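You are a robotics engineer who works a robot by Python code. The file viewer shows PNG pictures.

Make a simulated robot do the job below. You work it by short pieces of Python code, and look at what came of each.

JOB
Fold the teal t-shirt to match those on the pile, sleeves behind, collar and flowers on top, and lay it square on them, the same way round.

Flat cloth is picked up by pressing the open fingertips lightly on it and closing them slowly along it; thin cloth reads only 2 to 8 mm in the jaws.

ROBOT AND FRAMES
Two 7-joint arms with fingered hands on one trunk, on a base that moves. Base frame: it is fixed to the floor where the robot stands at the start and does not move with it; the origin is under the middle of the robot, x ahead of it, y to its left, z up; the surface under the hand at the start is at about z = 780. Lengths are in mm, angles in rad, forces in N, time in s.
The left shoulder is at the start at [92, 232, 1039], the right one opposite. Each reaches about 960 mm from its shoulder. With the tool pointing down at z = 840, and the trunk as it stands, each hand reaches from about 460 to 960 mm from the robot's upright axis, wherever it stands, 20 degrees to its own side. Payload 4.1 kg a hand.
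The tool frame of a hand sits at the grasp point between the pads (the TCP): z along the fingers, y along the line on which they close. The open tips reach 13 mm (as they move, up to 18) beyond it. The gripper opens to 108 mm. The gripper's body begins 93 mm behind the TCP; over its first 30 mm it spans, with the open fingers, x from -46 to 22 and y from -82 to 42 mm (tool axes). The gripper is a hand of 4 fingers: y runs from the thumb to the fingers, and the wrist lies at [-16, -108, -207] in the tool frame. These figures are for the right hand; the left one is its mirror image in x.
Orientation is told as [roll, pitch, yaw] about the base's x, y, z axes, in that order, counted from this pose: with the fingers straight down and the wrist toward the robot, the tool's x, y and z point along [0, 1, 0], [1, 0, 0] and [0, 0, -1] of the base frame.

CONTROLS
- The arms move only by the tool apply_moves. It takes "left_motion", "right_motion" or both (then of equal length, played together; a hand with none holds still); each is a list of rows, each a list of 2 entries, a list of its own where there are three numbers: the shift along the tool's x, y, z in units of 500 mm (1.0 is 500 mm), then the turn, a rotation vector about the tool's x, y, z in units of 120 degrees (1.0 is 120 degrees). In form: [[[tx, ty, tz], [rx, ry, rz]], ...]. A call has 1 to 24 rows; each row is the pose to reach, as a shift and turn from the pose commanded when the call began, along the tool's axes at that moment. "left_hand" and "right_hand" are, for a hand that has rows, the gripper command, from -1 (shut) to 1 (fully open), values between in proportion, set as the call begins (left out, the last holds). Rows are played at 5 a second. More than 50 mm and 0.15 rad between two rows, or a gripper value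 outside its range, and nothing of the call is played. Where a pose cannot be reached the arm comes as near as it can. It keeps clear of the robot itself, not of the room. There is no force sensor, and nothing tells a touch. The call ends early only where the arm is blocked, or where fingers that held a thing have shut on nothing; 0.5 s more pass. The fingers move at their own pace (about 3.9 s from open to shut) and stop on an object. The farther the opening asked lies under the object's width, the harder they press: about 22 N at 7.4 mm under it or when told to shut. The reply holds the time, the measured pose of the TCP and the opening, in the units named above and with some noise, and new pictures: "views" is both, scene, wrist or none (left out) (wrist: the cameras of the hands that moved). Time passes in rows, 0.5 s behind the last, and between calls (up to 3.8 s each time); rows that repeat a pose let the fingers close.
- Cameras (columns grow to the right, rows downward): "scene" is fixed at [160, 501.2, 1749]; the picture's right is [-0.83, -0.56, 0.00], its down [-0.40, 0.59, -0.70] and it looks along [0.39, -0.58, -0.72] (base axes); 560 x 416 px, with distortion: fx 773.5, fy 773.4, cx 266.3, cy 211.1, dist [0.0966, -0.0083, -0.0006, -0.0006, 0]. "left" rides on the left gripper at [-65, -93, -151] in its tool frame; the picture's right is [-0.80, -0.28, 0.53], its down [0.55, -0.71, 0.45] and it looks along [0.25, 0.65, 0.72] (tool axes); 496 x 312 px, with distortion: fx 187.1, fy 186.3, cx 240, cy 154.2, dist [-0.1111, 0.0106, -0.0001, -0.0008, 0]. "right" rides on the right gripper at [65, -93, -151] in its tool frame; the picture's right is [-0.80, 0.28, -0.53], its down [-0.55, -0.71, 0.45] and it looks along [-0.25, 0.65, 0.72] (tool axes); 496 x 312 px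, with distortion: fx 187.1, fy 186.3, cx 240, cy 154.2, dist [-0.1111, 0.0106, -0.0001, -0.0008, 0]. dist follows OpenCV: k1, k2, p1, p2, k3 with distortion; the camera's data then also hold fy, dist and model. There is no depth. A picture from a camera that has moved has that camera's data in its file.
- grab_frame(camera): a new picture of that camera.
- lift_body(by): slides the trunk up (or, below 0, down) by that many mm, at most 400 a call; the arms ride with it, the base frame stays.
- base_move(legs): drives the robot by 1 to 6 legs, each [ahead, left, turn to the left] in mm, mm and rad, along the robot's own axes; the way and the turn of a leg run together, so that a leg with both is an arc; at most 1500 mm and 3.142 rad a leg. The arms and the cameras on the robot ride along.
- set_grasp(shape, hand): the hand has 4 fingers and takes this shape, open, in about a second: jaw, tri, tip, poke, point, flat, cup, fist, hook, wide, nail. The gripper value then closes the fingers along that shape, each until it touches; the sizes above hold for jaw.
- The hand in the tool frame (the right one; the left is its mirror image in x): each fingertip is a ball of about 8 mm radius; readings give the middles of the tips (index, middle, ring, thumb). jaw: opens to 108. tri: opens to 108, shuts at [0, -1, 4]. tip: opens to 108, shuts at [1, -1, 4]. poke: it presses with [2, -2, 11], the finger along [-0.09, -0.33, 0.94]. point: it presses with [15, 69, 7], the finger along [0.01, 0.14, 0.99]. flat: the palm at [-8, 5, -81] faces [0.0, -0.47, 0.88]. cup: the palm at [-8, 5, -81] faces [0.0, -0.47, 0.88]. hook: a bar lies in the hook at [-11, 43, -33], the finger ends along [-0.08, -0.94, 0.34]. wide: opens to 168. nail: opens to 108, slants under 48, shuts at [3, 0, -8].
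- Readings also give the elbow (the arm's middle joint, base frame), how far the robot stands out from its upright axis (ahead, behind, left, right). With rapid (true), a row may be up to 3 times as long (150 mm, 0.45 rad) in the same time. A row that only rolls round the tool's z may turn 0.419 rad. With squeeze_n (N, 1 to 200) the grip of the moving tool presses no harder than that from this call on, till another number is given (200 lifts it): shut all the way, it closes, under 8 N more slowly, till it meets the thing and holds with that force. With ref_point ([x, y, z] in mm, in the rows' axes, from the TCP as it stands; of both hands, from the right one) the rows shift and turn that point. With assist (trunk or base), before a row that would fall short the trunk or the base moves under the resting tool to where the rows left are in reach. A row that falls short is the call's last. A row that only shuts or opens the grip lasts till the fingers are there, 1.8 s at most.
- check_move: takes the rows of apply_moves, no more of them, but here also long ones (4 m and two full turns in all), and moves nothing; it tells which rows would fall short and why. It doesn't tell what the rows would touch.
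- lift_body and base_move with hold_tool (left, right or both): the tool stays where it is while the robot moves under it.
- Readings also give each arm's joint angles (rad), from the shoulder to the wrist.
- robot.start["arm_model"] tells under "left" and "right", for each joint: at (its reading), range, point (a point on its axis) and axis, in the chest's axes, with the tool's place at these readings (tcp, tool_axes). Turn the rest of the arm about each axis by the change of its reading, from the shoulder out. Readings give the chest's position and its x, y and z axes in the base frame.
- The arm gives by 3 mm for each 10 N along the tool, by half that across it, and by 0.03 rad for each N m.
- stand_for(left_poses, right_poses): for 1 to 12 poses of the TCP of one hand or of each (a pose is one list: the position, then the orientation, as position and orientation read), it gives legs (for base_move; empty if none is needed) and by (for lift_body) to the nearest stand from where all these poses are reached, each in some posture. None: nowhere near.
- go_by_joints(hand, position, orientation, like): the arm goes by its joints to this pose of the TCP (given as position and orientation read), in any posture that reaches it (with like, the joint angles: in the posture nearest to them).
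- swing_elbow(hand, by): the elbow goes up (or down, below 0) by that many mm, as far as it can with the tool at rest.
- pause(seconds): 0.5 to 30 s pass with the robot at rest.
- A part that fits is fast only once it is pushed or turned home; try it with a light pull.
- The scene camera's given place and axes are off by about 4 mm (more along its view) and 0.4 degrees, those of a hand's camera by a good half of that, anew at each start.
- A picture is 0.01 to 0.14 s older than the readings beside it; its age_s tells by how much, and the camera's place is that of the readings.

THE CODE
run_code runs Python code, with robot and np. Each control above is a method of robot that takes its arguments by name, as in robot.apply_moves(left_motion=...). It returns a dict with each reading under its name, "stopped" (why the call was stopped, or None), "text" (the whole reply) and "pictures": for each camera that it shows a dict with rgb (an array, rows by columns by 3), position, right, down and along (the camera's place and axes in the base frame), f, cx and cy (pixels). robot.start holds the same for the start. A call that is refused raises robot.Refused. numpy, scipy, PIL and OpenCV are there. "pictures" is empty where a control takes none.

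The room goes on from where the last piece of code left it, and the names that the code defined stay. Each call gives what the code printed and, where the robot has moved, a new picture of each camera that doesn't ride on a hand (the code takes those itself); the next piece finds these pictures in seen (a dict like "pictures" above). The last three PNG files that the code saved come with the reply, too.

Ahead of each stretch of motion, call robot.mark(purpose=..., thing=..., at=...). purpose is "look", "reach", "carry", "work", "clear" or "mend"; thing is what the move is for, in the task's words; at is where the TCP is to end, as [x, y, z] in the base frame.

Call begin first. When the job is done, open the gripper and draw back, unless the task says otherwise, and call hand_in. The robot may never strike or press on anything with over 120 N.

Request:
begin()

```text
The code runs in /workdir/runs/start0.
time: 0.0
left_position: [669.8, 71.1, 1047.5]
left_orientation: [0.0, 0.0, 0.0]
left_opening: 107.6
left_shape: jaw
left_fingertips: [[-9.4, 61.1, 3.8], [9.3, 62.2, 4.2], [28.1, 62.2, 0.5], [7.2, -61.0, 1.6]]
left_joint angles: [1.649, 0.834, -1.023, 1.857, 1.232, -1.679, 1.316]
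left_elbow: [433.0, 384.0, 1131.0]
right_position: [559.1, -377.5, 971.0]
right_orientation: [0.007, 0.002, -0.007]
right_opening: 108.0
right_shape: jaw
right_fingertips: [[9.0, 60.5, 3.6], [-9.9, 62.2, 4.4], [-28.3, 62.1, -0.5], [-6.8, -61.3, 2.2]]
right_joint angles: [0.707, 1.368, -0.175, 2.26, 1.281, -1.635, 0.909]
right_elbow: [231.0, -592.0, 1002.1]
trunk travel left (down, up): [-523.0, 417.0]
robot x, y, heading: [-1.3, -0.7, 0.003]
stands out: [750.0, 290.0, 450.0, 670.0]
chest position: [4.1, -1.3, 1016.3]
chest axes: [[1.0, 0.0001, -0.004], [-0.0001, 1.0, 0.0012], [0.004, -0.0012, 1.0]]
at 0 s; pictures: scene
```

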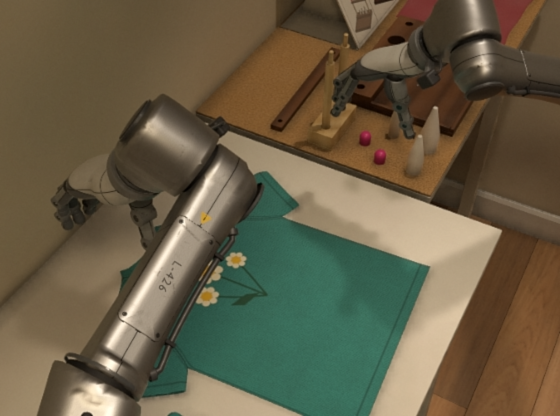

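```python
from PIL import Image
import cv2
print(robot.start.keys())
pics={}
for c in ['scene','left','right']:
    r=robot.grab_frame(camera=c)
    p=r['pictures'][c]; pics[c]=p
    print(c,{k:v for k,v in p.items() if k!='rgb'})
    im=Image.fromarray(p['rgb']); im=im.resize((im.width*2,im.height*2),Image.LANCZOS); im.save(f'{c}.png')
print(robot.start['arm_model'])
print(r['text'])
```

```text
dict_keys(['stopped', 'text', 'time', 'left_position', 'left_orientation', 'left_opening', 'left_shape', 'left_fingertips', 'left_joint angles', 'left_elbow', 'right_position', 'right_orientation', 'right_opening', 'right_shape', 'right_fingertips', 'right_joint angles', 'right_elbow', 'trunk travel left (down, up)', 'robot x, y, heading', 'stands out', 'chest position', 'chest axes', 'pictures', 'arm_model'])
scene {'position': array([ 160. ,  501.2, 1749. ]), 'right': array([-0.8256, -0.5642,  0.    ]), 'down': array([-0.4047,  0.5923, -0.6967]), 'along': array([ 0.3931, -0.5753, -0.7173]), 'f': 773.5, 'cx': 266.3, 'cy': 211.1, 'fy': 773.4, 'dist': array([ 0.0966, -0.0083, -0.0006, -0.0006,  0.    ]), 'model': 'radial', 'age_s': 0.036}
left {'position': array([ 576.5,    6.1, 1199. ]), 'right': array([-0.2825, -0.7972, -0.5336]), 'down': array([-0.7056,  0.5495, -0.4475]), 'along': array([ 0.6499,  0.2501, -0.7177]), 'f': 187.1, 'cx': 240.0, 'cy': 154.2, 'fy': 186.3, 'dist': array([-1.111e-01,  1.060e-02, -1.000e-04, -8.000e-04,  0.000e+00]), 'model': 'radial', 'age_s': 0.017}
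right {'position': array([ 466.4, -313.4, 1123.1]), 'right': array([ 0.2776, -0.8035,  0.5267]), 'down': array([-0.7098, -0.5409, -0.4512]), 'along': array([ 0.6475, -0.2485, -0.7203]), 'f': 187.1, 'cx': 240.0, 'cy': 154.2, 'fy': 186.3, 'dist': array([-1.111e-01,  1.060e-02, -1.000e-04, -8.000e-04,  0.000e+00]), 'model': 'radial', 'age_s': 0.016}
{'left': {'at': [1.64899, 0.83374, -1.02329, 1.8572, 1.23133, -1.67866, 1.31668], 'range': [[-1.15192, 2.96706], [-0.40143, 2.56563], [-2.56563, 2.56563], [0.03491, 2.51327], [-2.86234, 2.86234], [-2.00713, 2.00713], [-3.00197, 3.00197]], 'point': [[65.9, 166.9, 0.4], [87.5, 233.6, 22.8], [186.0, 287.2, 47.7], [428.1, 384.9, 115.9], [471.6, 289.7, 150.6], [551.6, 90.3, 242.6], [585.0, 90.2, 199.0]], 'axis': [[0.0012, -0.9557, -0.2943], [-0.0819, -0.2935, 0.9525], [-0.8574, -0.4664, -0.2174], [0.3344, -0.1838, -0.9243], [-0.1331, 0.9618, -0.2394], [-0.7684, -0.2527, -0.588], [-0.608, 0.0015, 0.7939]], 'slides': [False, False, False, False, False, False, False], 'tcp': [661.4, 73.7, 36.6], 'tool_axes': [[-0.0001, 1.0, -0.002], [1.0, 0.0001, 0.0078], [0.0078, -0.002, -1.0]]}, 'right': {'at': [0.70738, 1.36869, -0.17453, 2.25985, 1.28037, -1.63468, 0.90984], 'range': [[-1.15192, 2.96706], [-0.40143, 2.56563], [-2.56563, 2.56563], [0.03491, 2.51327], [-2.86234, 2.86234], [-2.00713, 2.00713], [-3.00197, 3.00197]], 'point': [[65.9, -164.4, 0.8], [80.0, -236.5, 5.9], [116.0, -345.1, -4.2], [226.6, -591.1, -12.7], [299.1, -526.7, 39.8], [441.5, -391.4, 166.5], [474.9, -391.4, 122.8]], 'axis': [[-0.0012, -0.955, 0.2967], [-0.7576, -0.1928, -0.6236], [0.3131, -0.9456, -0.088], [-0.4326, -0.2245, 0.8732], [0.4535, 0.7829, 0.4259], [0.6228, -0.6202, 0.477], [0.6073, -0.0011, -0.7945]], 'slides': [False, False, False, False, False, False, False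], 'tcp': [551.2, -375.1, -39.7], 'tool_axes': [[0.0071, 1.0, 0.004], [1.0, -0.0072, 0.0069], [0.0069, 0.004, -1.0]]}}
taken
at 0 s; pictures: scene.png, left.png, right.png
```

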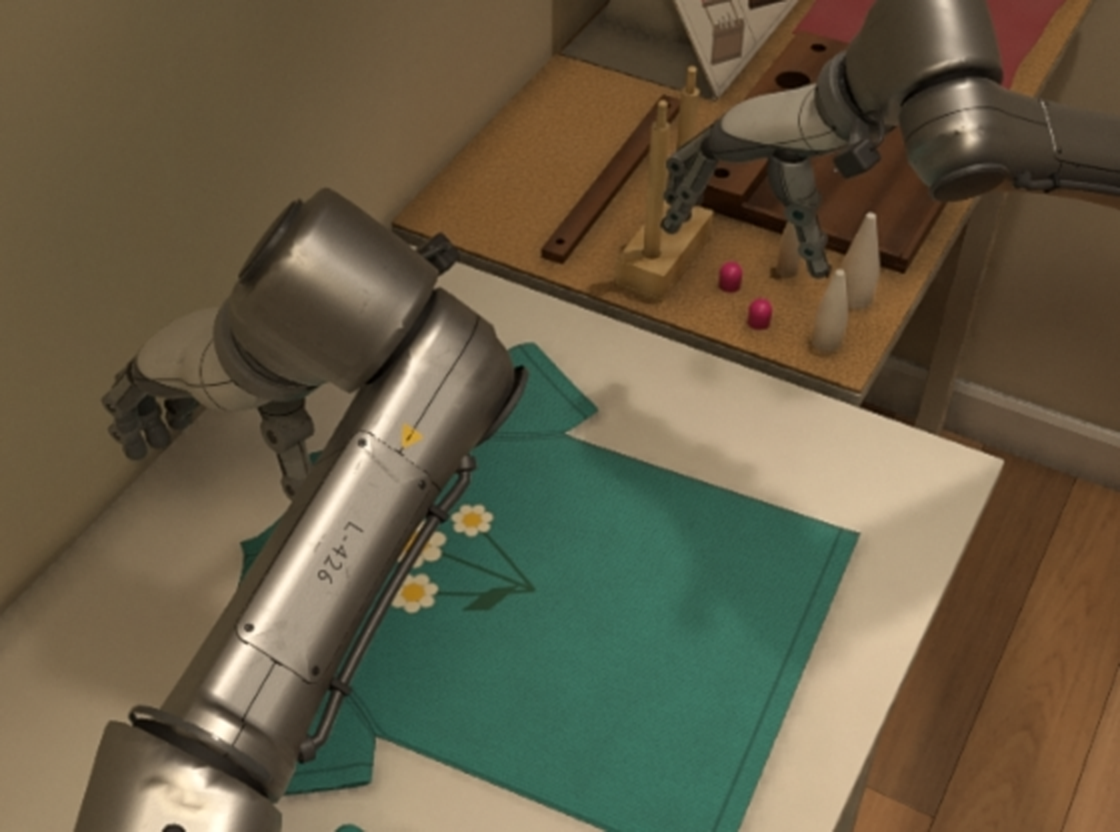

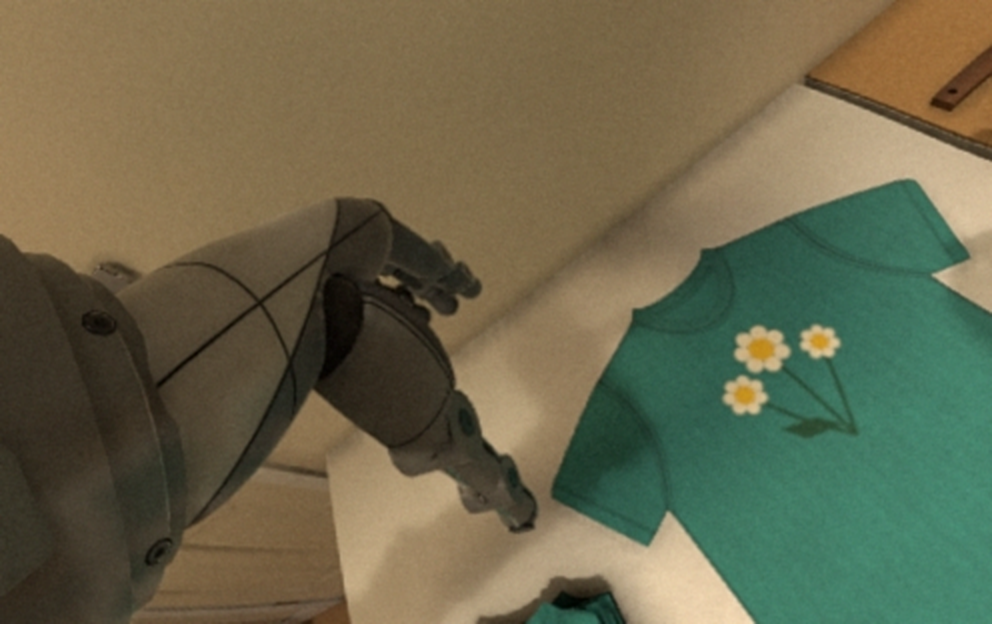

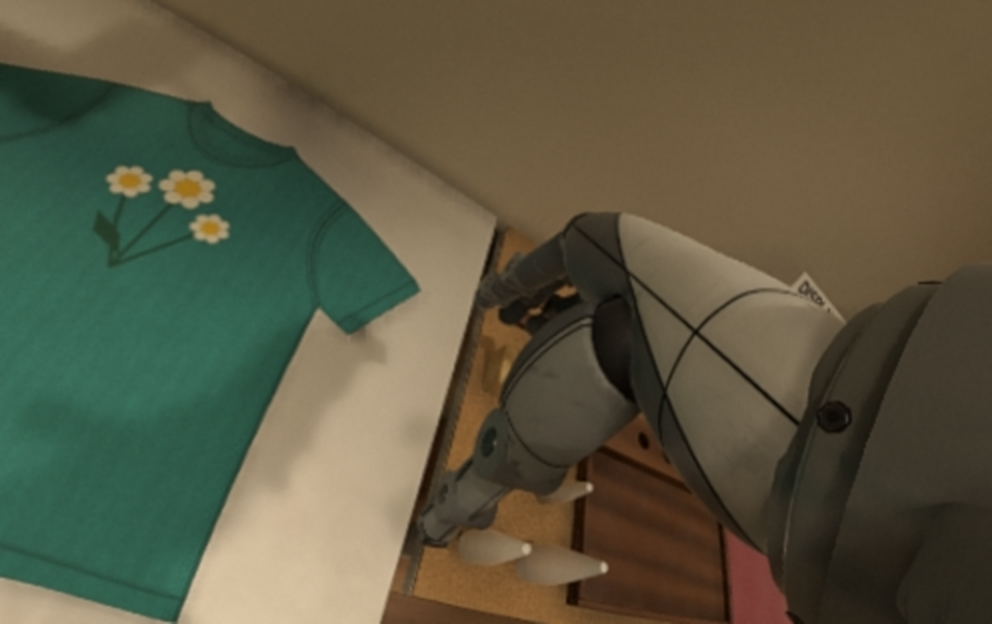

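```python
from PIL import ImageDraw
def proj(p,P):
    P=np.asarray(P,float); d=P-p['position']
    x=d@p['right'];y=d@p['down'];z=d@p['along']
    z=np.where(z<1,np.nan,z)
    x=x/z;y=y/z;k1,k2,p1,p2,k3=p['dist'];r2=x*x+y*y
    r2=np.where(r2>4.5,np.nan,r2)
    g=1+k1*r2+k2*r2*r2+k3*r2**3
    xd=x*g+2*p1*x*y+p2*(r2+2*x*x);yd=y*g+p1*(r2+2*y*y)+2*p2*x*y
    return np.stack([p['f']*xd+p['cx'],p['fy']*yd+p['cy']],-1)
def ray(p,u,v):
    K=np.array([[p['f'],0,p['cx']],[0,p['fy'],p['cy']],[0,0,1]])
    q=cv2.undistortPointsIter(np.array([[[u,v]]],float),K,np.array(p['dist']),None,None,(3,100,1e-9))[0,0]
    d=q[0]*p['right']+q[1]*p['down']+p['along'];return d/np.linalg.norm(d)
def onz(p,u,v,z=780):
    d=ray(p,u,v);return p['position']+d*(z-p['position'][2])/d[2]
def tri(obs):
    A=np.zeros((3,3));b=np.zeros(3)
    for p,u,v in obs:
        d=ray(p,u,v);M=np.eye(3)-np.outer(d,d);A+=M;b+=M@p['position']
    X=np.linalg.solve(A,b)
    return X,[float(np.linalg.norm(np.cross(X-p['position'],ray(p,u,v)))) for p,u,v in obs]
def top(p,name=None,z=780,xr=(250,1050),yr=(-500,700),s=1.0,grid=50):
    xs=np.arange(xr[1],xr[0],-1/s);ys=np.arange(yr[1],yr[0],-1/s)
    X,Y=np.meshgrid(xs,ys,indexing='ij')
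    uv=proj(p,np.stack([X,Y,np.full_like(X,z)],-1));uv=np.nan_to_num(uv,nan=-100).astype(np.float32)
    im=cv2.remap(p['rgb'],uv[...,0],uv[...,1],cv2.INTER_CUBIC)
    I=Image.fromarray(im)
    if grid:
        d=ImageDraw.Draw(I,'RGBA')
        for x in range(int(np.ceil(xr[0]/grid)*grid),xr[1],grid):
            v=(xr[1]-x)*s;d.line([0,v,I.width,v],fill=(255,255,255,70 if x%100==0 else 30));d.text((2,v-11),str(x),fill=(255,255,0,255))
        for y in range(int(np.ceil(yr[0]/grid)*grid),yr[1],grid):
            u=(yr[1]-y)*s;d.line([u,0,u,I.height],fill=(255,255,255,70 if y%100==0 else 30));d.text((u+2,2),str(y),fill=(255,255,0,255))
    if name:I.save(name)
    return I
for c in pics: top(pics[c],f't_{c}.png')
```

```text
at 0 s; pictures: t_scene.png, t_left.png, t_right.png
```

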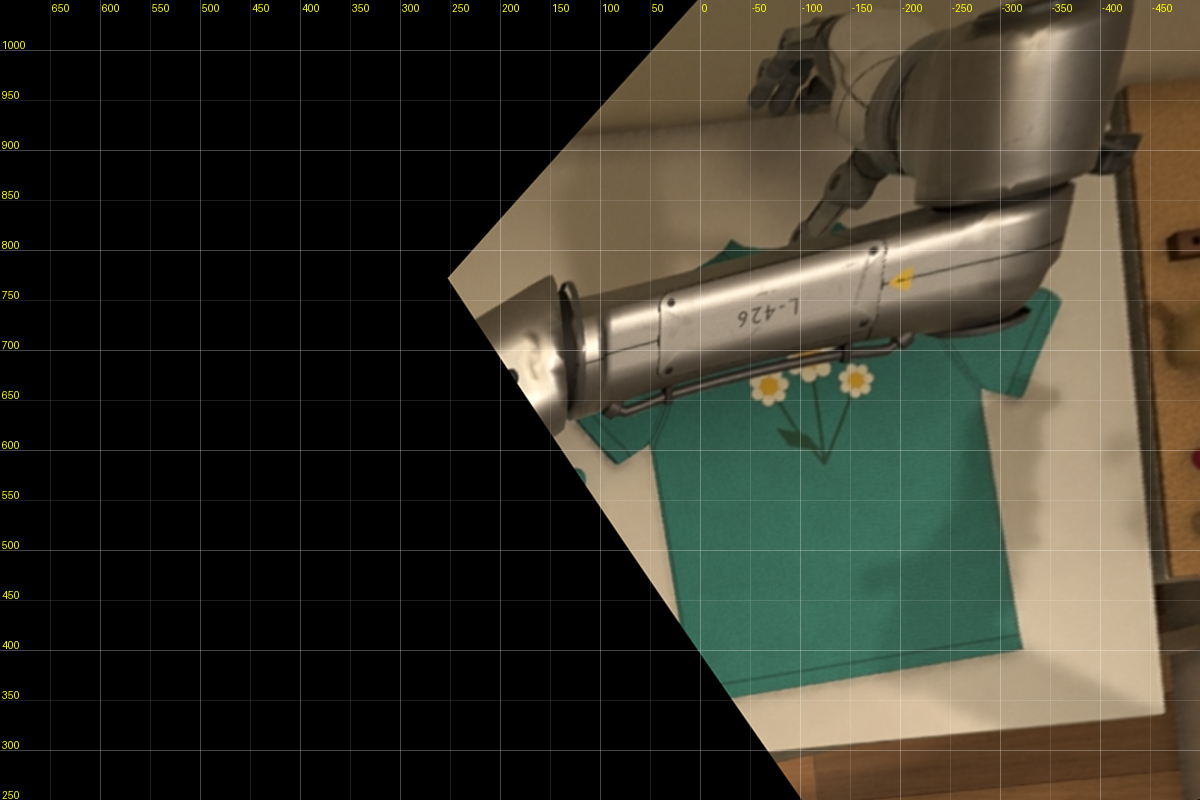

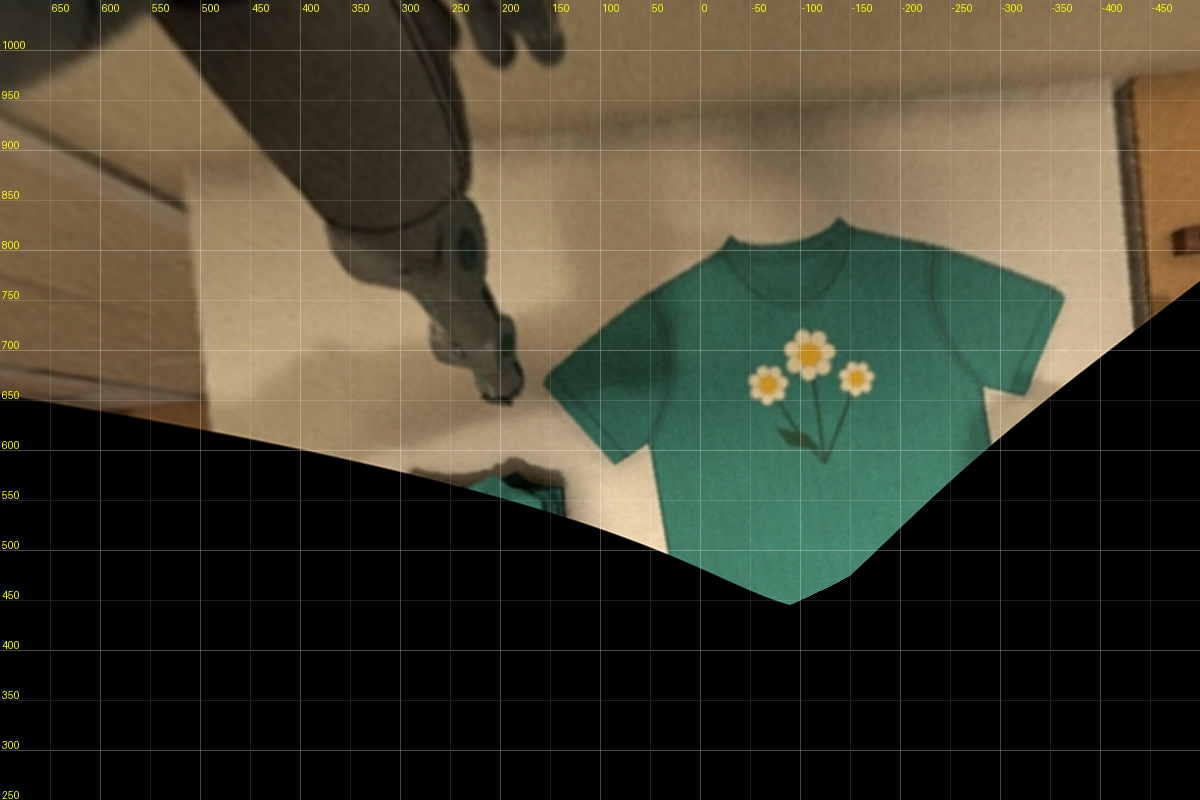

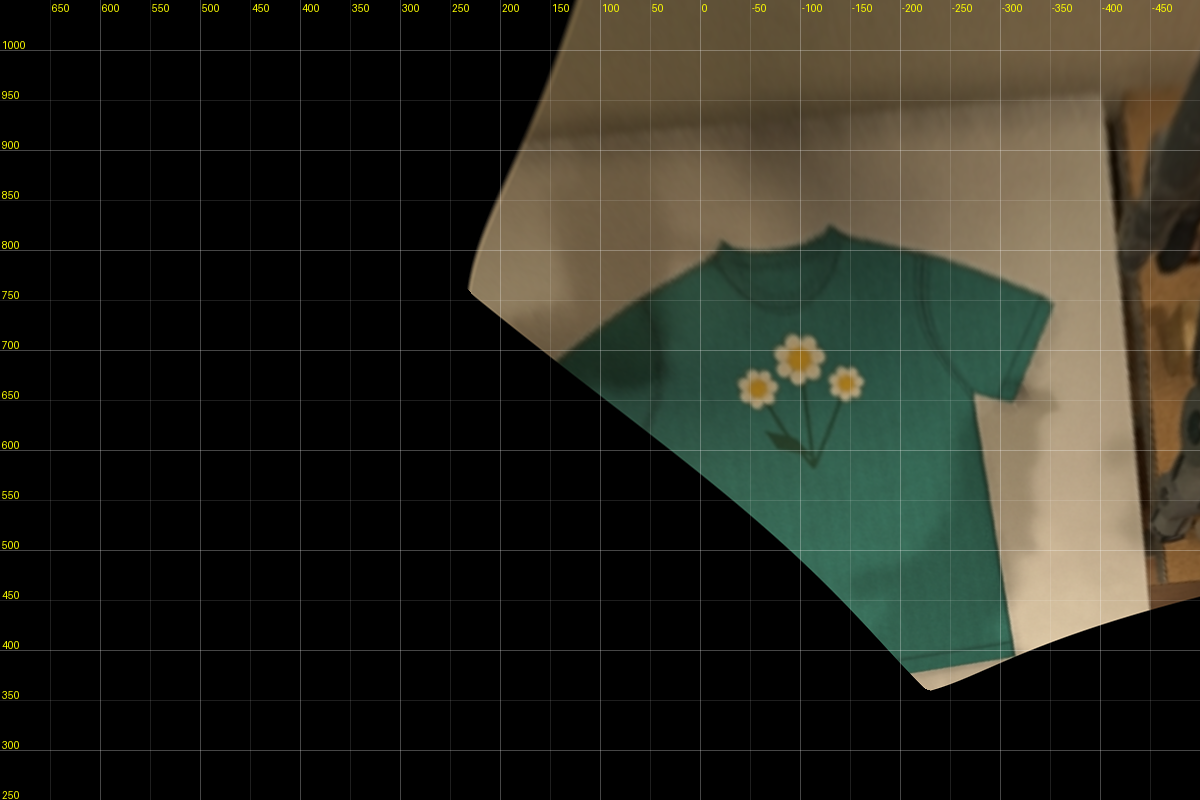

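```python
def blobs(p):
    hsv=cv2.cvtColor(p['rgb'],cv2.COLOR_RGB2HSV)
    m=((hsv[...,0]>15)&(hsv[...,0]<30)&(hsv[...,1]>170)&(hsv[...,2]>110)).astype(np.uint8)
    n,l,st,c=cv2.connectedComponentsWithStats(m)
    return [(c[i].round(2),st[i,4]) for i in range(1,n) if st[i,4]>12]
for c in pics: print(c,blobs(pics[c]))
```

```text
scene [(array([204.65, 217.32]), np.int32(31)), (array([235.5, 259.5]), np.int32(38)), (array([206.13, 295.81]), np.int32(62))]
left [(array([409.14, 170.39]), np.int32(36)), (array([380.07, 174.03]), np.int32(87)), (array([372.02, 197.15]), np.int32(53))]
right [(array([64.4 , 89.88]), np.int32(40)), (array([93.53, 93.69]), np.int32(74)), (array([104.65, 113.68]), np.int32(31))]
at 0 s; pictures: none, as the robot has not moved
```

```python
S,L,R=pics['scene'],pics['left'],pics['right']
print(tri([(S,235.5,259.5),(L,409.14,170.39),(R,104.65,113.68)]))
print(tri([(S,206.13,295.81),(L,372.02,197.15),(R,64.4,89.88)]))
print(tri([(L,409.14,170.39),(R,104.65,113.68)]))
print(tri([(L,372.02,197.15),(R,64.4,89.88)]))
print(tri([(L,380.07,174.03),(R,93.53,93.69)]))
```

```text
(array([ 666.19773962, -150.50441459,  788.03745821]), [0.25845202541932555, 4.029080175513728, 3.8118125345383174])
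(array([660.31773522, -64.47831385, 788.29727913]), [0.5534455042469083, 3.7236226334010816, 3.314071475499284])
(array([ 666.13817032, -150.59716033,  788.41251629]), [3.917429994454918, 3.9174299944549826])
(array([660.09162644, -64.88671376, 789.2962868 ]), [3.49217459291268, 3.492174592912805])
(array([ 689.72823972, -104.93162702,  788.51635384]), [3.8007000463485263, 3.8007000463484606])
at 0 s; pictures: none, as the robot has not moved
```

```python
from scipy.spatial.transform import Rotation as Rot, Slerp
R0=np.array([[0,1,0],[1,0,0],[0,0,-1.]]).T
def RM(rpy): return Rot.from_euler('xyz',rpy).as_matrix()@R0
def RPY(M): return Rot.from_matrix(M@R0.T).as_euler('xyz')
cmd={h:(np.array(robot.start[h+'_position'],float),RM(robot.start[h+'_orientation'])) for h in ['left','right']}
last=robot.start
def rows_of(h,poses):
    p0,M0=cmd[h]
    return [[list(map(float,M0.T@(np.array(p)-p0)/500)),list(map(float,Rot.from_matrix(M0.T@M).as_rotvec()/np.radians(120)))] for p,M in poses]
def show(r):
    for h in ['left','right']:
        print(h,r[h+'_position'],r[h+'_orientation'],'open',r[h+'_opening'],'| cmd',cmd[h][0].round(1),RPY(cmd[h][1]).round(3),'elbow',r[h+'_elbow'])
    print('t',r['time'],'stopped',r['stopped'],'chest',r['chest position'])
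def play(left=None,right=None,lh=None,rh=None,views='none',quiet=False,**kw):
    global last
    n=len(left if left is not None else right)
    for i in range(0,n,24):
        a=dict(kw)
        if left is not None:
            a['left_motion']=rows_of('left',left[i:i+24])
            if lh is not None:a['left_hand']=lh
        if right is not None:
            a['right_motion']=rows_of('right',right[i:i+24])
            if rh is not None:a['right_hand']=rh
        r=robot.apply_moves(views=views if i+24>=n else 'none',**a); last=r
        for h,P in (('left',left),('right',right)):
            if P is not None:
                q=P[i:i+24][-1];cmd[h]=(np.array(q[0],float),q[1])
        if r['stopped']:
            print('STOPPED',r['text']);break
    if not quiet: show(r)
    return r
def line(a,b,n,ease=True):
    sl=Slerp([0,1],Rot.from_matrix([a[1],b[1]]));out=[]
    for i in range(1,n+1):
        t=i/n
        if ease:t=0.5*t+0.5*(3*t*t-2*t**3)
        out.append((np.array(a[0])*(1-t)+np.array(b[0])*t,sl(min(t,1)).as_matrix()))
    return out
def pose(p,rpy): return (np.array(p,float),RM(rpy))
def snap(c,name=None,k=2):
    p=robot.grab_frame(camera=c)['pictures'][c]
    if name:
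        im=Image.fromarray(p['rgb']); im.resize((im.width*k,im.height*k),Image.LANCZOS).save(name)
    return p
tgt=pose([520,300,1030],[0,0,0])
P=line(cmd['left'],tgt,9)
print(robot.check_move(left_motion=rows_of('left',P))['text'])
```

```text
every row is in reach
left fingertips at the last pose, as now bent (base frame): [[580.0, 292.0, 1027.0], [581.0, 311.0, 1027.0], [581.0, 329.0, 1031.0], [458.0, 308.0, 1029.0]]
at 0 s; pictures: scene
```

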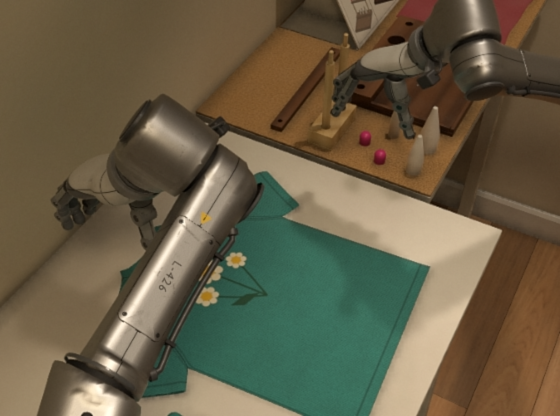

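```python
robot.mark(purpose='look',thing='the pile of folded t-shirts',at=[520,300,1030])
play(left=P)
L1=snap('left','l1.png'); top(L1,'t_l1.png',z=786,xr=(200,1000),yr=(-500,600))
```

```text
left [518.6, 301.7, 1030.8] [0.002, 0.0, 0.0] open 107.6 | cmd [ 520.  300. 1030.] [0. 0. 0.] elbow [216.0, 583.0, 1132.0]
right [559.0, -377.1, 971.4] [0.007, 0.002, -0.007] open 108.0 | cmd [ 559.1 -377.5  971. ] [ 0.007  0.002 -0.007] elbow [231.0, -592.0, 1001.0]
t 3.0 stopped None chest [3.2, -0.2, 1015.6]
at 3 s; pictures: scene, l1.png, t_l1.png
```

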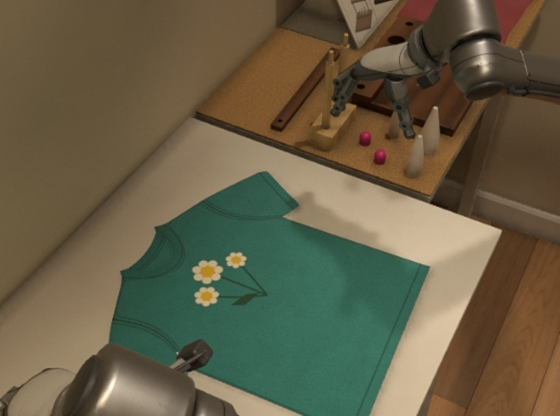

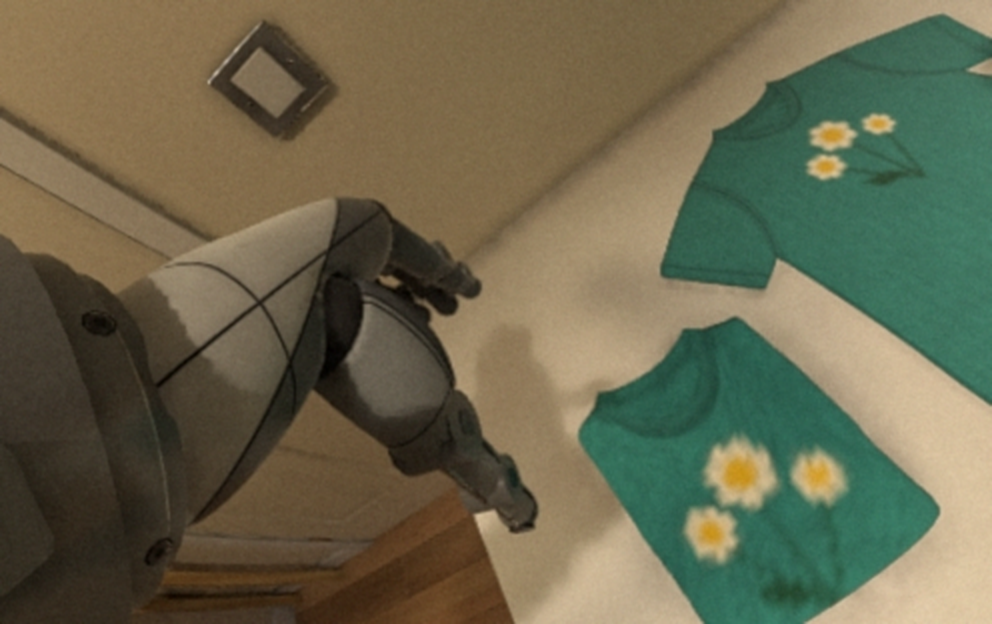

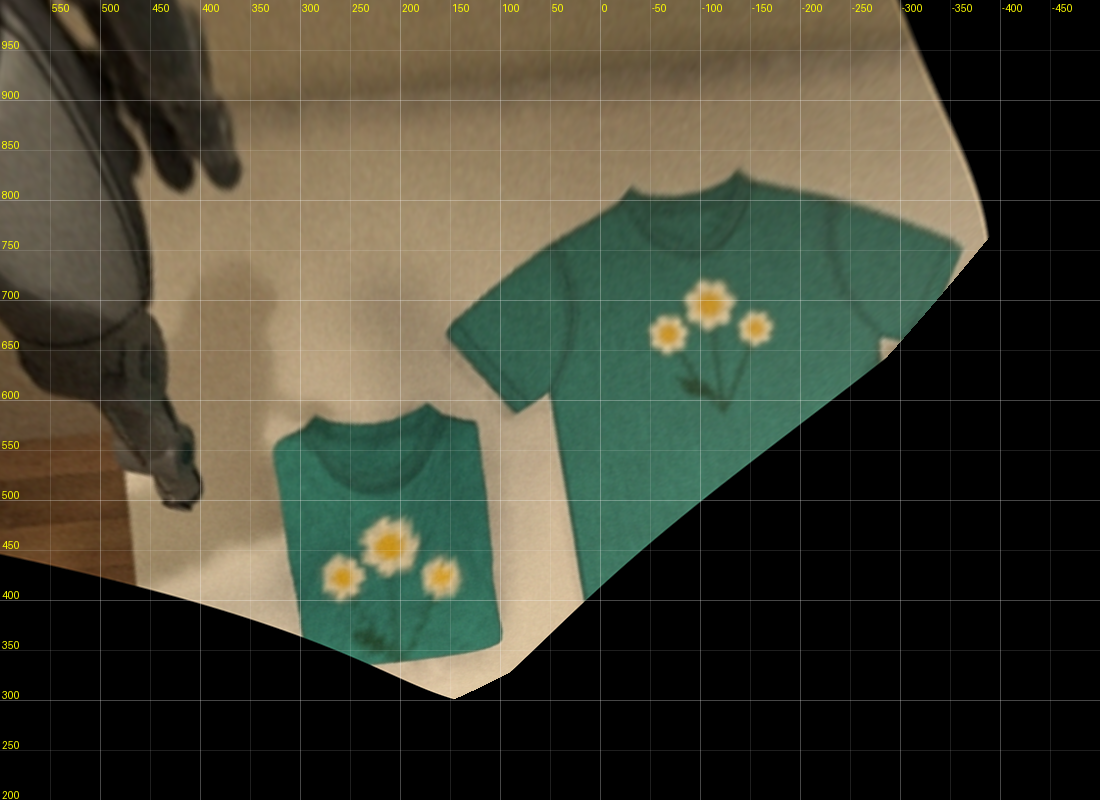

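```python
b=blobs(L1);print(b)
S1=seen['scene']
print(blobs(S1))
for z in [786,810,820,830,840]:
    Q=[onz(L1,*x[0],z) for x in b]
    print(z,[q.round(1)[:2].tolist() for q in Q])
top(L1,'a.png',z=828,xr=(300,650),yr=(50,400),s=2.5)
top(S1,'b.png',z=786,xr=(300,950),yr=(-450,250),s=1.5)
Image.fromarray(L['rgb'][270:312,230:340]).resize((1100,420),Image.BICUBIC).save('c.png')
```

```text
[(array([415.66,  67.22]), np.int32(32)), (array([412.37,  82.74]), np.int32(19)), (array([369.22, 236.49]), np.int32(143)), (array([408.57, 237.26]), np.int32(47)), (array([355.08, 266.19]), np.int32(63))]
[(array([235.59, 259.46]), np.int32(37)), (array([206.98, 271.28]), np.int32(100)), (array([206.13, 295.81]), np.int32(62))]
786 [[695.9, -109.1], [666.4, -68.2], [453.8, 211.1], [423.5, 158.7], [422.4, 257.8]]
810 [[679.5, -88.2], [651.8, -49.8], [452.1, 212.7], [423.7, 163.4], [422.6, 256.5]]
820 [[672.6, -79.5], [645.7, -42.1], [451.4, 213.3], [423.7, 165.3], [422.7, 256.0]]
830 [[665.8, -70.8], [639.7, -34.4], [450.7, 213.9], [423.7, 167.3], [422.8, 255.4]]
840 [[659.0, -62.1], [633.6, -26.7], [449.9, 214.6], [423.8, 169.2], [422.8, 254.9]]
at 3 s; pictures: a.png, b.png, c.png
```

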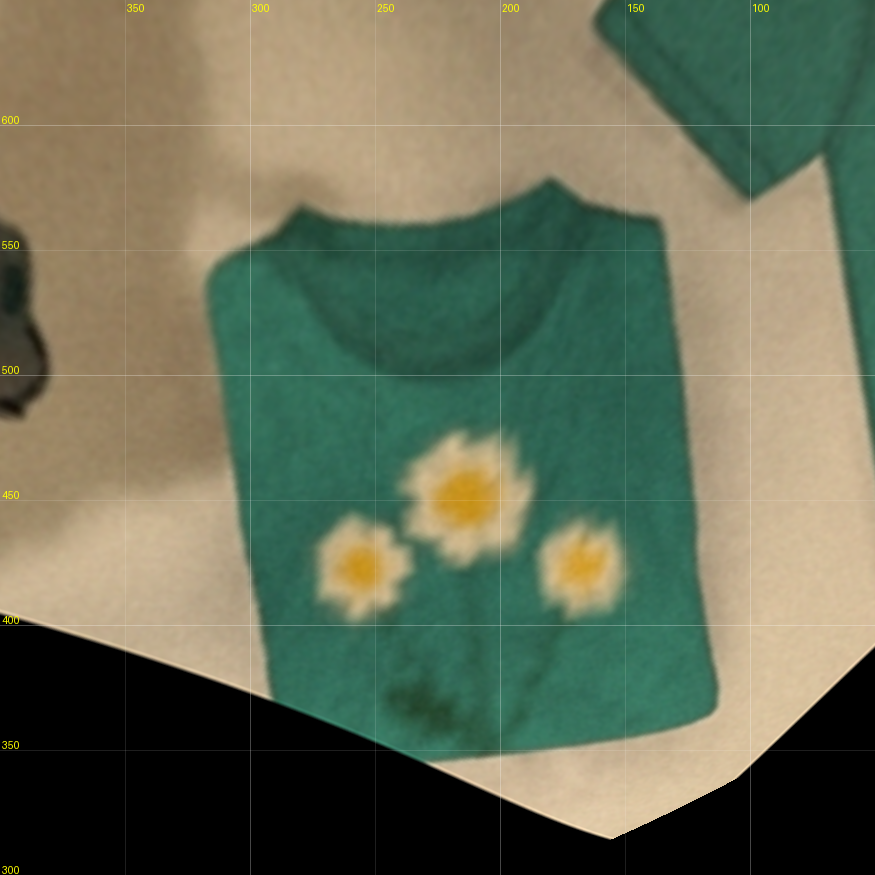

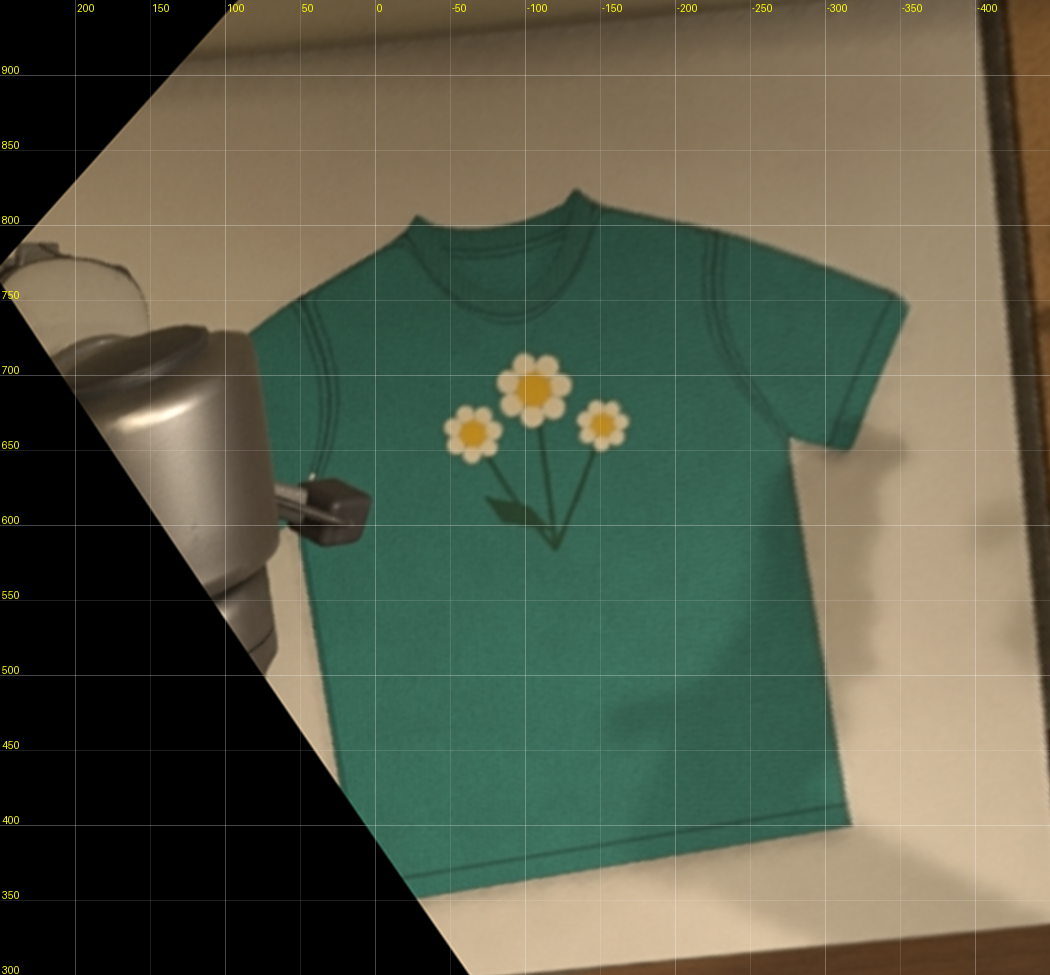

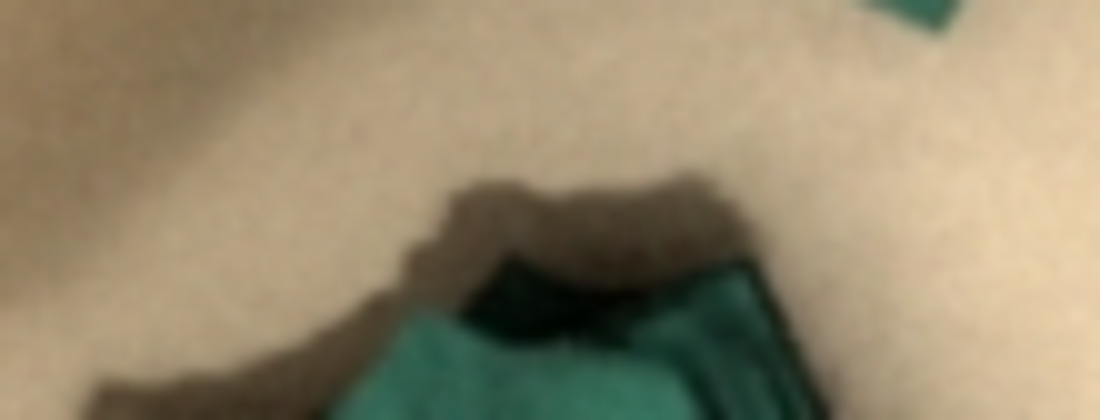

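```python
from scipy.optimize import least_squares
def teal(p):
    a=p['rgb'].astype(float); return (a[...,1]-a[...,0])/(a.sum(-1)+20)
def edgepts(p,z,A,B,n=25,w=14,inward=1):
    A=np.array(A,float);B=np.array(B,float);t=(B-A)/np.linalg.norm(B-A);nn=np.array([-t[1],t[0]])*inward
    rgb=p['rgb'].astype(np.float32);out=[]
    for s in np.linspace(.12,.88,n):
        ds=np.arange(-w,w,.25);Q=A+(B-A)*s+ds[:,None]*nn
        uv=proj(p,np.c_[Q,np.full(len(Q),z)]).astype(np.float32)
        if np.isnan(uv).any() or uv.min()<1 or uv[:,0].max()>rgb.shape[1]-2 or uv[:,1].max()>rgb.shape[0]-2: continue
        c=cv2.remap(rgb,uv[None,:,0],uv[None,:,1],cv2.INTER_LINEAR)[0]
        g=c[:,0]; 
        if not(c[:6,0].mean()>c[:6,1].mean() and c[-6:,1].mean()>c[-6:,0].mean()*1.4):continue
        th=(g[:10].mean()+g[-10:].mean())/2;i=np.argmax(g<th);out.append(uv[i])
    return np.array(out)
def fl(p,P):
    u,v=proj(p,P);a=p['rgb'].astype(float);r=int(np.ceil(16*p['f']/np.linalg.norm(P-p['position'])*1.2))
    x0,y0=int(round(u))-r,int(round(v))-r;c=a[y0:y0+2*r+1,x0:x0+2*r+1]
    w=np.clip((c[...,0]-c[...,2])/(c[...,0]+20)-.45,0,None)
    Y,X=np.mgrid[y0:y0+2*r+1,x0:x0+2*r+1];return np.array([(X*w).sum(),(Y*w).sum()])/w.sum()
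F0=np.array([[666,-150.5,787],[660.3,-64.5,787],[690,-105,787]])
views=[('scene',S1),('left',L),('left',L1),('right',R)]
out0=np.array([[400,-317],[658,-276],[650,-317],[747,-356],[797,-228],[813,-149],[793,-20],[752,50],[665,155],[585,84],[605,51],[345,10]],float)
eds=[(0,1),(2,3),(3,4),(4,5),(6,7),(7,8),(8,9),(10,11),(11,0)]
obsF=[[fl(p,f) for f in F0] for _,p in views]
obsE=[[edgepts(p,787,out0[i],out0[j],inward=-1) if len(edgepts(p,787,out0[i],out0[j],inward=-1))>len(edgepts(p,787,out0[i],out0[j])) else edgepts(p,787,out0[i],out0[j]) for i,j in eds] for _,p in views]
print([[len(e) for e in v] for v in obsE])
def corr(p,c):
    q=dict(p);M=np.array([p['right'],p['down'],p['along']]).T
    q['position']=p['position']+M@c[:3];M2=M@Rot.from_rotvec(c[3:]).as_matrix()
    q['right'],q['down'],q['along']=M2.T;return q
names=['scene','left','right']
def res(x):
    C={n:x[6*i:6*i+6] for i,n in enumerate(names)};z=x[18];F=x[19:25].reshape(3,2);E=x[25:].reshape(-1,2);r=[]
    r+=list(C['scene']/np.array([4,4,7,.007,.007,.007]));
    for n in names[1:]:r+=list(C[n]/np.array([2.3,2.3,4,.004,.004,.004]))
    for k,(n,p) in enumerate(views):
        q=corr(p,C[n])
        for f,o in zip(F,obsF[k]):r+=list((proj(q,[*f,z])-o)/.35)
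        for (i,j),e,o in zip(eds,E,obsE[k]):
            if len(o)<4:continue
            A,B=out0[i],out0[j];t=(B-A)/np.linalg.norm(B-A);nn=np.array([-t[1],t[0]]);A=A+nn*e[0];B=B+nn*e[1];t=(B-A)/np.linalg.norm(B-A);nn=np.array([-t[1],t[0]])
            r+=[(onz(q,*uv,z)[:2]-A)@nn/3 for uv in o[::2]]
    return np.array(r)
x0=np.r_[np.zeros(18),787,F0[:,:2].ravel(),np.zeros(2*len(eds))]
sol=least_squares(res,x0,loss='soft_l1',x_scale=np.r_[np.tile([1,1,1,.002,.002,.002],3),np.ones(len(x0)-18)])
x=sol.x;CAL={n:x[6*i:6*i+6] for i,n in enumerate(names)}
print(CAL,x[18],np.sqrt(np.linalg.inv(sol.jac.T@sol.jac)[18,18]),x[19:25],sol.cost)
for (i,j),e in zip(eds,x[25:].reshape(-1,2)):
    A,B=out0[i],out0[j];t=(B-A)/np.linalg.norm(B-A);nn=np.array([-t[1],t[0]]);A=A+nn*e[0];B=B+nn*e[1];print(A.round(1),B.round(1),np.degrees(np.arctan2(*(B-A)[::-1])).round(1))
uv=proj(L1,[578.5,180,828]);print(tri([(corr(L,CAL['left']),272,301),(corr(L1,CAL['left']),*uv)]))
uv=proj(L1,[563,136,828]);print(tri([(corr(L,CAL['left']),303.5,296),(corr(L1,CAL['left']),*uv)]))
```

```text
[[25, 25, 25, 25, 25, 8, 0, 15, 24], [2, 25, 25, 25, 25, 25, 25, 8, 0], [0, 0, 25, 25, 25, 25, 25, 21, 0], [25, 25, 25, 25, 25, 21, 0, 0, 5]]
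{'scene': array([-6.42989884e-01, -6.50368059e-01, -1.79658419e+00, -3.96999351e-04,
       -1.61908086e-04, -9.73158848e-04]), 'left': array([-1.49361071e-01,  2.55994922e+00,  6.98415857e-01, -1.09952127e-03,
        1.21827189e-03,  2.19618279e-03]), 'right': array([ 1.99507608e+00, -1.88770985e-01,  1.37918703e+00,  3.37080484e-03,
        5.95900139e-03,  2.09050352e-04])} 785.3468205180667 2.8749541012723205 [ 667.84264442 -151.29831029  662.08964738  -64.66219032  691.46575211
 -105.30996104] 7.0855796858644196
[ 400.1 -317.9] [ 657.9 -275.6] 9.3
[ 650.1 -316.8] [ 746.8 -356.4] -22.3
[ 752.2 -358. ] [ 799.8 -229.1] 69.7
[ 798.1 -228.2] [ 815.3 -149.5] 77.7
[794.9 -18.9] [753.5  50.9] 120.7
[755.1  52.6] [669.2 158.5] 129.1
[662.6 157.7] [582.5  86.9] -138.5
[604.7  53.1] [344.8  11. ] -170.8
[345.1  10. ] [ 399.3 -317.1] -80.6
(array([573.07829461, 182.49286529, 832.45026814]), [0.5961770671916221, 0.5961770671916647])
(array([563.85065962, 132.59421162, 812.38035394]), [2.5478605750994285, 2.5478605750994032])
at 3 s; pictures: none, as the robot has not moved
```

```python
_snap=snap
def snap(c,name=None,k=2): return corr(_snap(c,name,k),CAL[c])
th=np.radians(9.3);U=np.array([np.cos(th),np.sin(th),0]);V=np.array([-np.sin(th),np.cos(th),0]);O=np.array([372.3,-153.5,0]);Z=np.array([0,0,1.])
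def SP(u,v,z): return O+U*u+V*v+Z*z
def toS(P): 
    d=np.array(P)[:2]-O[:2];return np.array([d@U[:2],d@V[:2]])
ML=RM([0,0,th-np.pi/2]);MR=RM([0,0,th+np.pi/2])
def tiltU(M,a): return Rot.from_rotvec(U*a).as_matrix()@M   # a<0: wrist goes to the left (+V)
print(tiltU(ML,-.4)[:,2],tiltU(MR,-.4)[:,2])
way=[(92,860,0),(92,795,0),(92,1160,0),(-90,975,0),(92,805,-.4),(140,860,-.4)]
Lw=[(SP(395,v,z),tiltU(ML,a)) for v,z,a in way];Rw=[(SP(25,v,z),tiltU(MR,a)) for v,z,a in way]
print(robot.check_move(left_motion=rows_of('left',Lw),right_motion=rows_of('right',Rw))['text'])
f=lambda W:[list(map(float,np.r_[p,RPY(M)])) for p,M in W]
print(robot.stand_for(left_poses=f(Lw),right_poses=f(Rw))['text'])
```

```text
[ 0.06293149 -0.38429972 -0.92106099] [ 0.06293149 -0.38429972 -0.92106099]
left hand would fall short: row 3, 4 (row 3: the arm is stretched; short by 21.0 mm and 0.0 rad; another posture of the arm reaches the last pose; with assist the robot looks for a place from which the rows are in reach)
right hand would fall short: row 1, 2, 3, 5, 6 (row 1: joint 4 at its end (1 is at the shoulder); short by 180.0 mm and 0.82 rad; another posture of the arm reaches the last pose; with assist the robot looks for a place from which the rows are in reach)
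left fingertips at the last pose, as now bent (base frame): [[739.0, -9.0, 881.0], [758.0, -7.0, 881.0], [775.0, -2.0, 885.0], [736.0, 105.0, 835.0]]
right fingertips at the last pose, as now bent (base frame): [[356.0, 42.0, 833.0], [374.0, 46.0, 832.0], [392.0, 50.0, 836.0], [389.0, -66.0, 882.0]]
legs: [[150.0, 0.0, 0.0], [0.0, 0.0, -0.262]]
by: 0.0
at 3 s; pictures: scene
```

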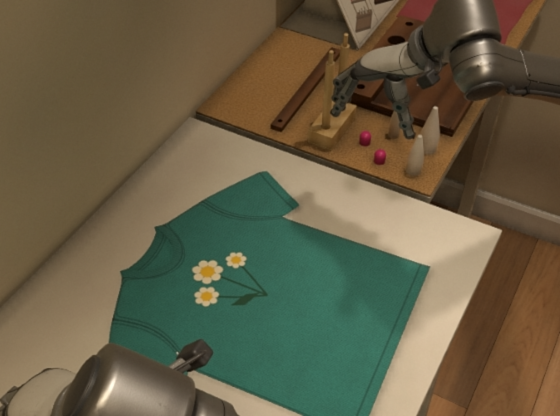

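```python
AM=robot.start['arm_model']
def fk(h,q,chest=None,full=False):
    m=AM[h];Rr=np.eye(3);t=np.zeros(3);pts=[];axs=[]
    for i in range(7):
        a=np.array(m['axis'][i]);a/=np.linalg.norm(a);p=np.array(m['point'][i])
        pts.append(Rr@p+t);axs.append(Rr@a)
        Ri=Rot.from_rotvec(a*(q[i]-m['at'][i])).as_matrix();t=Rr@(p-Ri@p)+t;Rr=Rr@Ri
    P=Rr@np.array(m['tcp'])+t;M=Rr@np.array(m['tool_axes']).T
    if chest is None: chest=(np.array(last['chest position']),np.array(last['chest axes']).T)
    c,C=chest
    if full:return C@P+c,C@M,np.array(pts)@C.T+c,np.array(axs)@C.T
    return C@P+c,C@M
print(fk('left',last['left_joint angles'],full=True)[:3])
def ik(h,tg,q0,chest=None,it=60,null=0.0):
    rg=np.array(AM[h]['range']);q=np.array(q0,float);mid=rg.mean(1);hw=(rg[:,1]-rg[:,0])/2
    for k in range(it):
        P,M,pts,ax=fk(h,q,chest,True)
        e=np.r_[(tg[0]-P)/300,Rot.from_matrix(tg[1]@M.T).as_rotvec()]
        J=np.vstack([np.cross(ax,P-pts).T/300,ax.T])
        Jp=J.T@np.linalg.inv(J@J.T+1e-3*np.eye(6))
        dq=Jp@e
        if null and k<it-8:dq+=(np.eye(7)-Jp@J)@(-null*((q-mid)/hw)**5)
        dq*=min(1,.3/np.abs(dq).max());q=np.clip(q+dq,rg[:,0]+.02,rg[:,1]-.02)
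        if not null and np.abs(e).max()<1e-3:break
    P,M,pts,ax=fk(h,q,chest,True)
    return q,np.linalg.norm(tg[0]-P),np.linalg.norm(Rot.from_matrix(tg[1]@M.T).as_rotvec()),pts
np.set_printoptions(precision=2,suppress=True,linewidth=170)
def CH(x,y,z,yaw=0): return (np.array([x,y,z],float),Rot.from_euler('z',yaw).as_matrix())
for ch in [CH(3,0,1016),CH(3,0,1140),CH(3,0,1200)]:
    print(ch[0])
    for h,W in (('left',Lw),('right',Rw)):
        q=last[h+'_joint angles']
        for w in W:
            q,e,a,pts=ik(h,w,q,ch,null=.3);print(h,q,round(e,1),round(a,2),pts[3].round(0),pts[5].round(0))
```

```text
(array([ 514.38468746,  303.02683098, 1033.348976  ]), array([[-1.06850171e-03,  1.00002553e+00,  4.27731248e-03],
       [ 1.00000138e+00,  1.05396237e-03, -3.85523588e-04],
       [-3.89614548e-04,  4.27707507e-03, -1.00002802e+00]]), array([[  69.08455   ,  166.70651   , 1015.82909   ],
       [  90.16420287,  235.46370339, 1031.49149695],
       [ 120.0272375 ,  343.4434583 , 1056.86473758],
       [ 215.12945932,  584.63947841, 1131.62496252],
       [ 277.13478393,  499.98942284, 1165.52399567],
       [ 405.29305232,  319.18840324, 1239.76050318],
       [ 438.54136024,  319.19199592, 1196.04426887]]))
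[   3.    0. 1016.]
left [ 1.4   0.52 -0.93  1.19  1.68 -1.26 -0.53] 0.0 0.0 [ 467.  304. 1009.] [ 746.  111. 1067.]
left [ 1.31  0.48 -0.93  1.18  1.62 -1.21 -0.57] 0.0 0.0 [463. 303. 969.] [ 746.  111. 1002.]
left [ 1.89  0.38 -0.58  0.61  1.6  -1.73 -0.62] 15.8 0.01 [ 444.  203. 1189.] [ 729.  115. 1361.]
left [ 1.79  0.04 -0.76  0.43  1.58 -1.36 -0.67] 32.1 0.02 [ 441.   89. 1104.] [ 745.  -57. 1168.]
left [ 1.05  0.47 -0.56  1.29  1.63 -1.14 -0.74] 0.0 0.0 [432. 331. 885.] [734. 182. 953.]
left [ 1.07  0.58 -0.51  1.37  1.7  -1.22 -0.68] 0.0 0.0 [429. 369. 908.] [ 726.  229. 1008.]
right [ 1.1   1.02 -0.8   2.49  1.7  -1.16 -0.01] 22.2 0.06 [ 368. -494.  985.] [ 435. -167. 1068.]
right [ 0.99  1.   -0.95  2.49  1.5  -1.1  -0.06] 24.2 0.06 [ 356. -498.  949.] [ 435. -167.  999.]
right [ 1.67  1.   -0.48  2.07  2.34 -1.5   0.05] 0.0 0.0 [ 388. -439. 1166.] [ 416. -163. 1367.]
right [ 0.93  1.43 -0.28  2.28  2.35 -1.43 -0.52] 0.0 0.0 [ 241. -586. 1054.] [ 445. -342. 1182.]
right [ 1.5   0.89 -1.35  2.49  1.53 -1.2   0.21] 9.4 0.02 [ 425. -416. 1077.] [ 410.  -74. 1038.]
right [ 1.7   0.8  -1.32  2.45  1.7  -1.17  0.27] 0.0 0.0 [ 437. -366. 1137.] [ 393.  -27. 1093.]
[   3.    0. 1140.]
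left [ 1.24  0.45 -0.95  1.14  1.58 -1.15 -0.62] 0.0 0.0 [ 457.  298. 1062.] [ 746.  111. 1067.]
left [ 1.15  0.37 -0.92  1.05  1.51 -1.12 -0.71] 0.0 0.0 [ 448.  281. 1023.] [ 746.  111. 1002.]
left [ 1.7   0.51 -0.88  0.95  1.83 -1.47 -0.55] 0.0 0.0 [ 464.  267. 1246.] [ 746.  111. 1367.]
left [ 1.58  0.05 -0.86  0.61  1.55 -1.21 -0.64] 25.0 0.01 [ 455.  114. 1149.] [ 751.  -61. 1173.]
left [ 0.94  0.36 -0.55  1.11  1.6  -1.09 -0.98] 0.0 0.0 [413. 305. 958.] [734. 182. 953.]
left [ 0.93  0.48 -0.51  1.27  1.63 -1.16 -0.88] 0.0 0.0 [407. 351. 970.] [ 726.  229. 1008.]
right [ 0.84  0.94 -0.99  2.49  1.34 -1.13 -0.12] 8.3 0.02 [ 337. -494. 1015.] [ 422. -164. 1065.]
right [ 0.76  0.92 -1.12  2.44  1.19 -1.04 -0.19] 0.0 0.0 [ 322. -493.  988.] [ 416. -163. 1002.]
right [ 1.45  1.06 -0.58  2.35  2.17 -1.3   0.02] 0.0 0.0 [ 381. -474. 1228.] [ 416. -163. 1367.]
right [ 0.69  1.42 -0.41  2.4   2.1  -1.25 -0.64] 0.0 0.0 [ 218. -596. 1134.] [ 445. -342. 1182.]
right [ 1.19  0.78 -1.49  2.44  1.14 -1.23  0.18] 0.0 0.0 [ 419. -415. 1079.] [ 401.  -75. 1038.]
right [ 1.41  0.7  -1.49  2.44  1.29 -1.19  0.32] 0.0 0.0 [ 452. -362. 1143.] [ 393.  -27. 1093.]
[   3.    0. 1200.]
left [ 1.17  0.39 -0.96  1.06  1.54 -1.1  -0.7 ] 0.0 0.0 [ 450.  284. 1091.] [ 746.  111. 1067.]
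left [ 1.1   0.29 -0.9   0.91  1.48 -1.07 -0.84] 0.0 0.0 [ 439.  256. 1056.] [ 746.  111. 1002.]
left [ 1.59  0.53 -0.89  1.08  1.78 -1.4  -0.52] 0.0 0.0 [ 468.  287. 1266.] [ 746.  111. 1367.]
left [ 1.49  0.03 -0.9   0.63  1.54 -1.13 -0.66] 25.6 0.02 [ 454.  119. 1176.] [ 748.  -60. 1175.]
left [ 0.92  0.29 -0.52  0.94  1.59 -1.08 -1.15] 0.0 0.0 [ 408.  280. 1003.] [734. 182. 953.]
left [ 0.88  0.42 -0.49  1.17  1.6  -1.15 -1.01] 0.0 0.0 [ 398.  333. 1006.] [ 726.  229. 1008.]
right [ 0.72  0.89 -1.05  2.44  1.2  -1.11 -0.21] 0.0 0.0 [ 315. -490. 1034.] [ 416. -163. 1067.]
right [ 0.65  0.86 -1.16  2.34  1.09 -1.02 -0.29] 0.0 0.0 [ 299. -486. 1008.] [ 416. -163. 1002.]
right [ 1.36  1.07 -0.66  2.44  2.05 -1.21  0.01] 0.0 0.0 [ 376. -486. 1259.] [ 416. -163. 1367.]
right [ 0.63  1.4  -0.55  2.41  1.96 -1.15 -0.7 ] 0.0 0.0 [ 214. -596. 1175.] [ 445. -342. 1182.]
right [ 1.04  0.73 -1.5   2.35  1.   -1.25  0.11] 0.0 0.0 [ 399. -416. 1078.] [ 401.  -75. 1038.]
right [ 1.26  0.65 -1.54  2.38  1.12 -1.22  0.28] 0.0 0.0 [ 443. -364. 1139.] [ 393.  -27. 1093.]
at 3 s; pictures: none, as the robot has not moved
```

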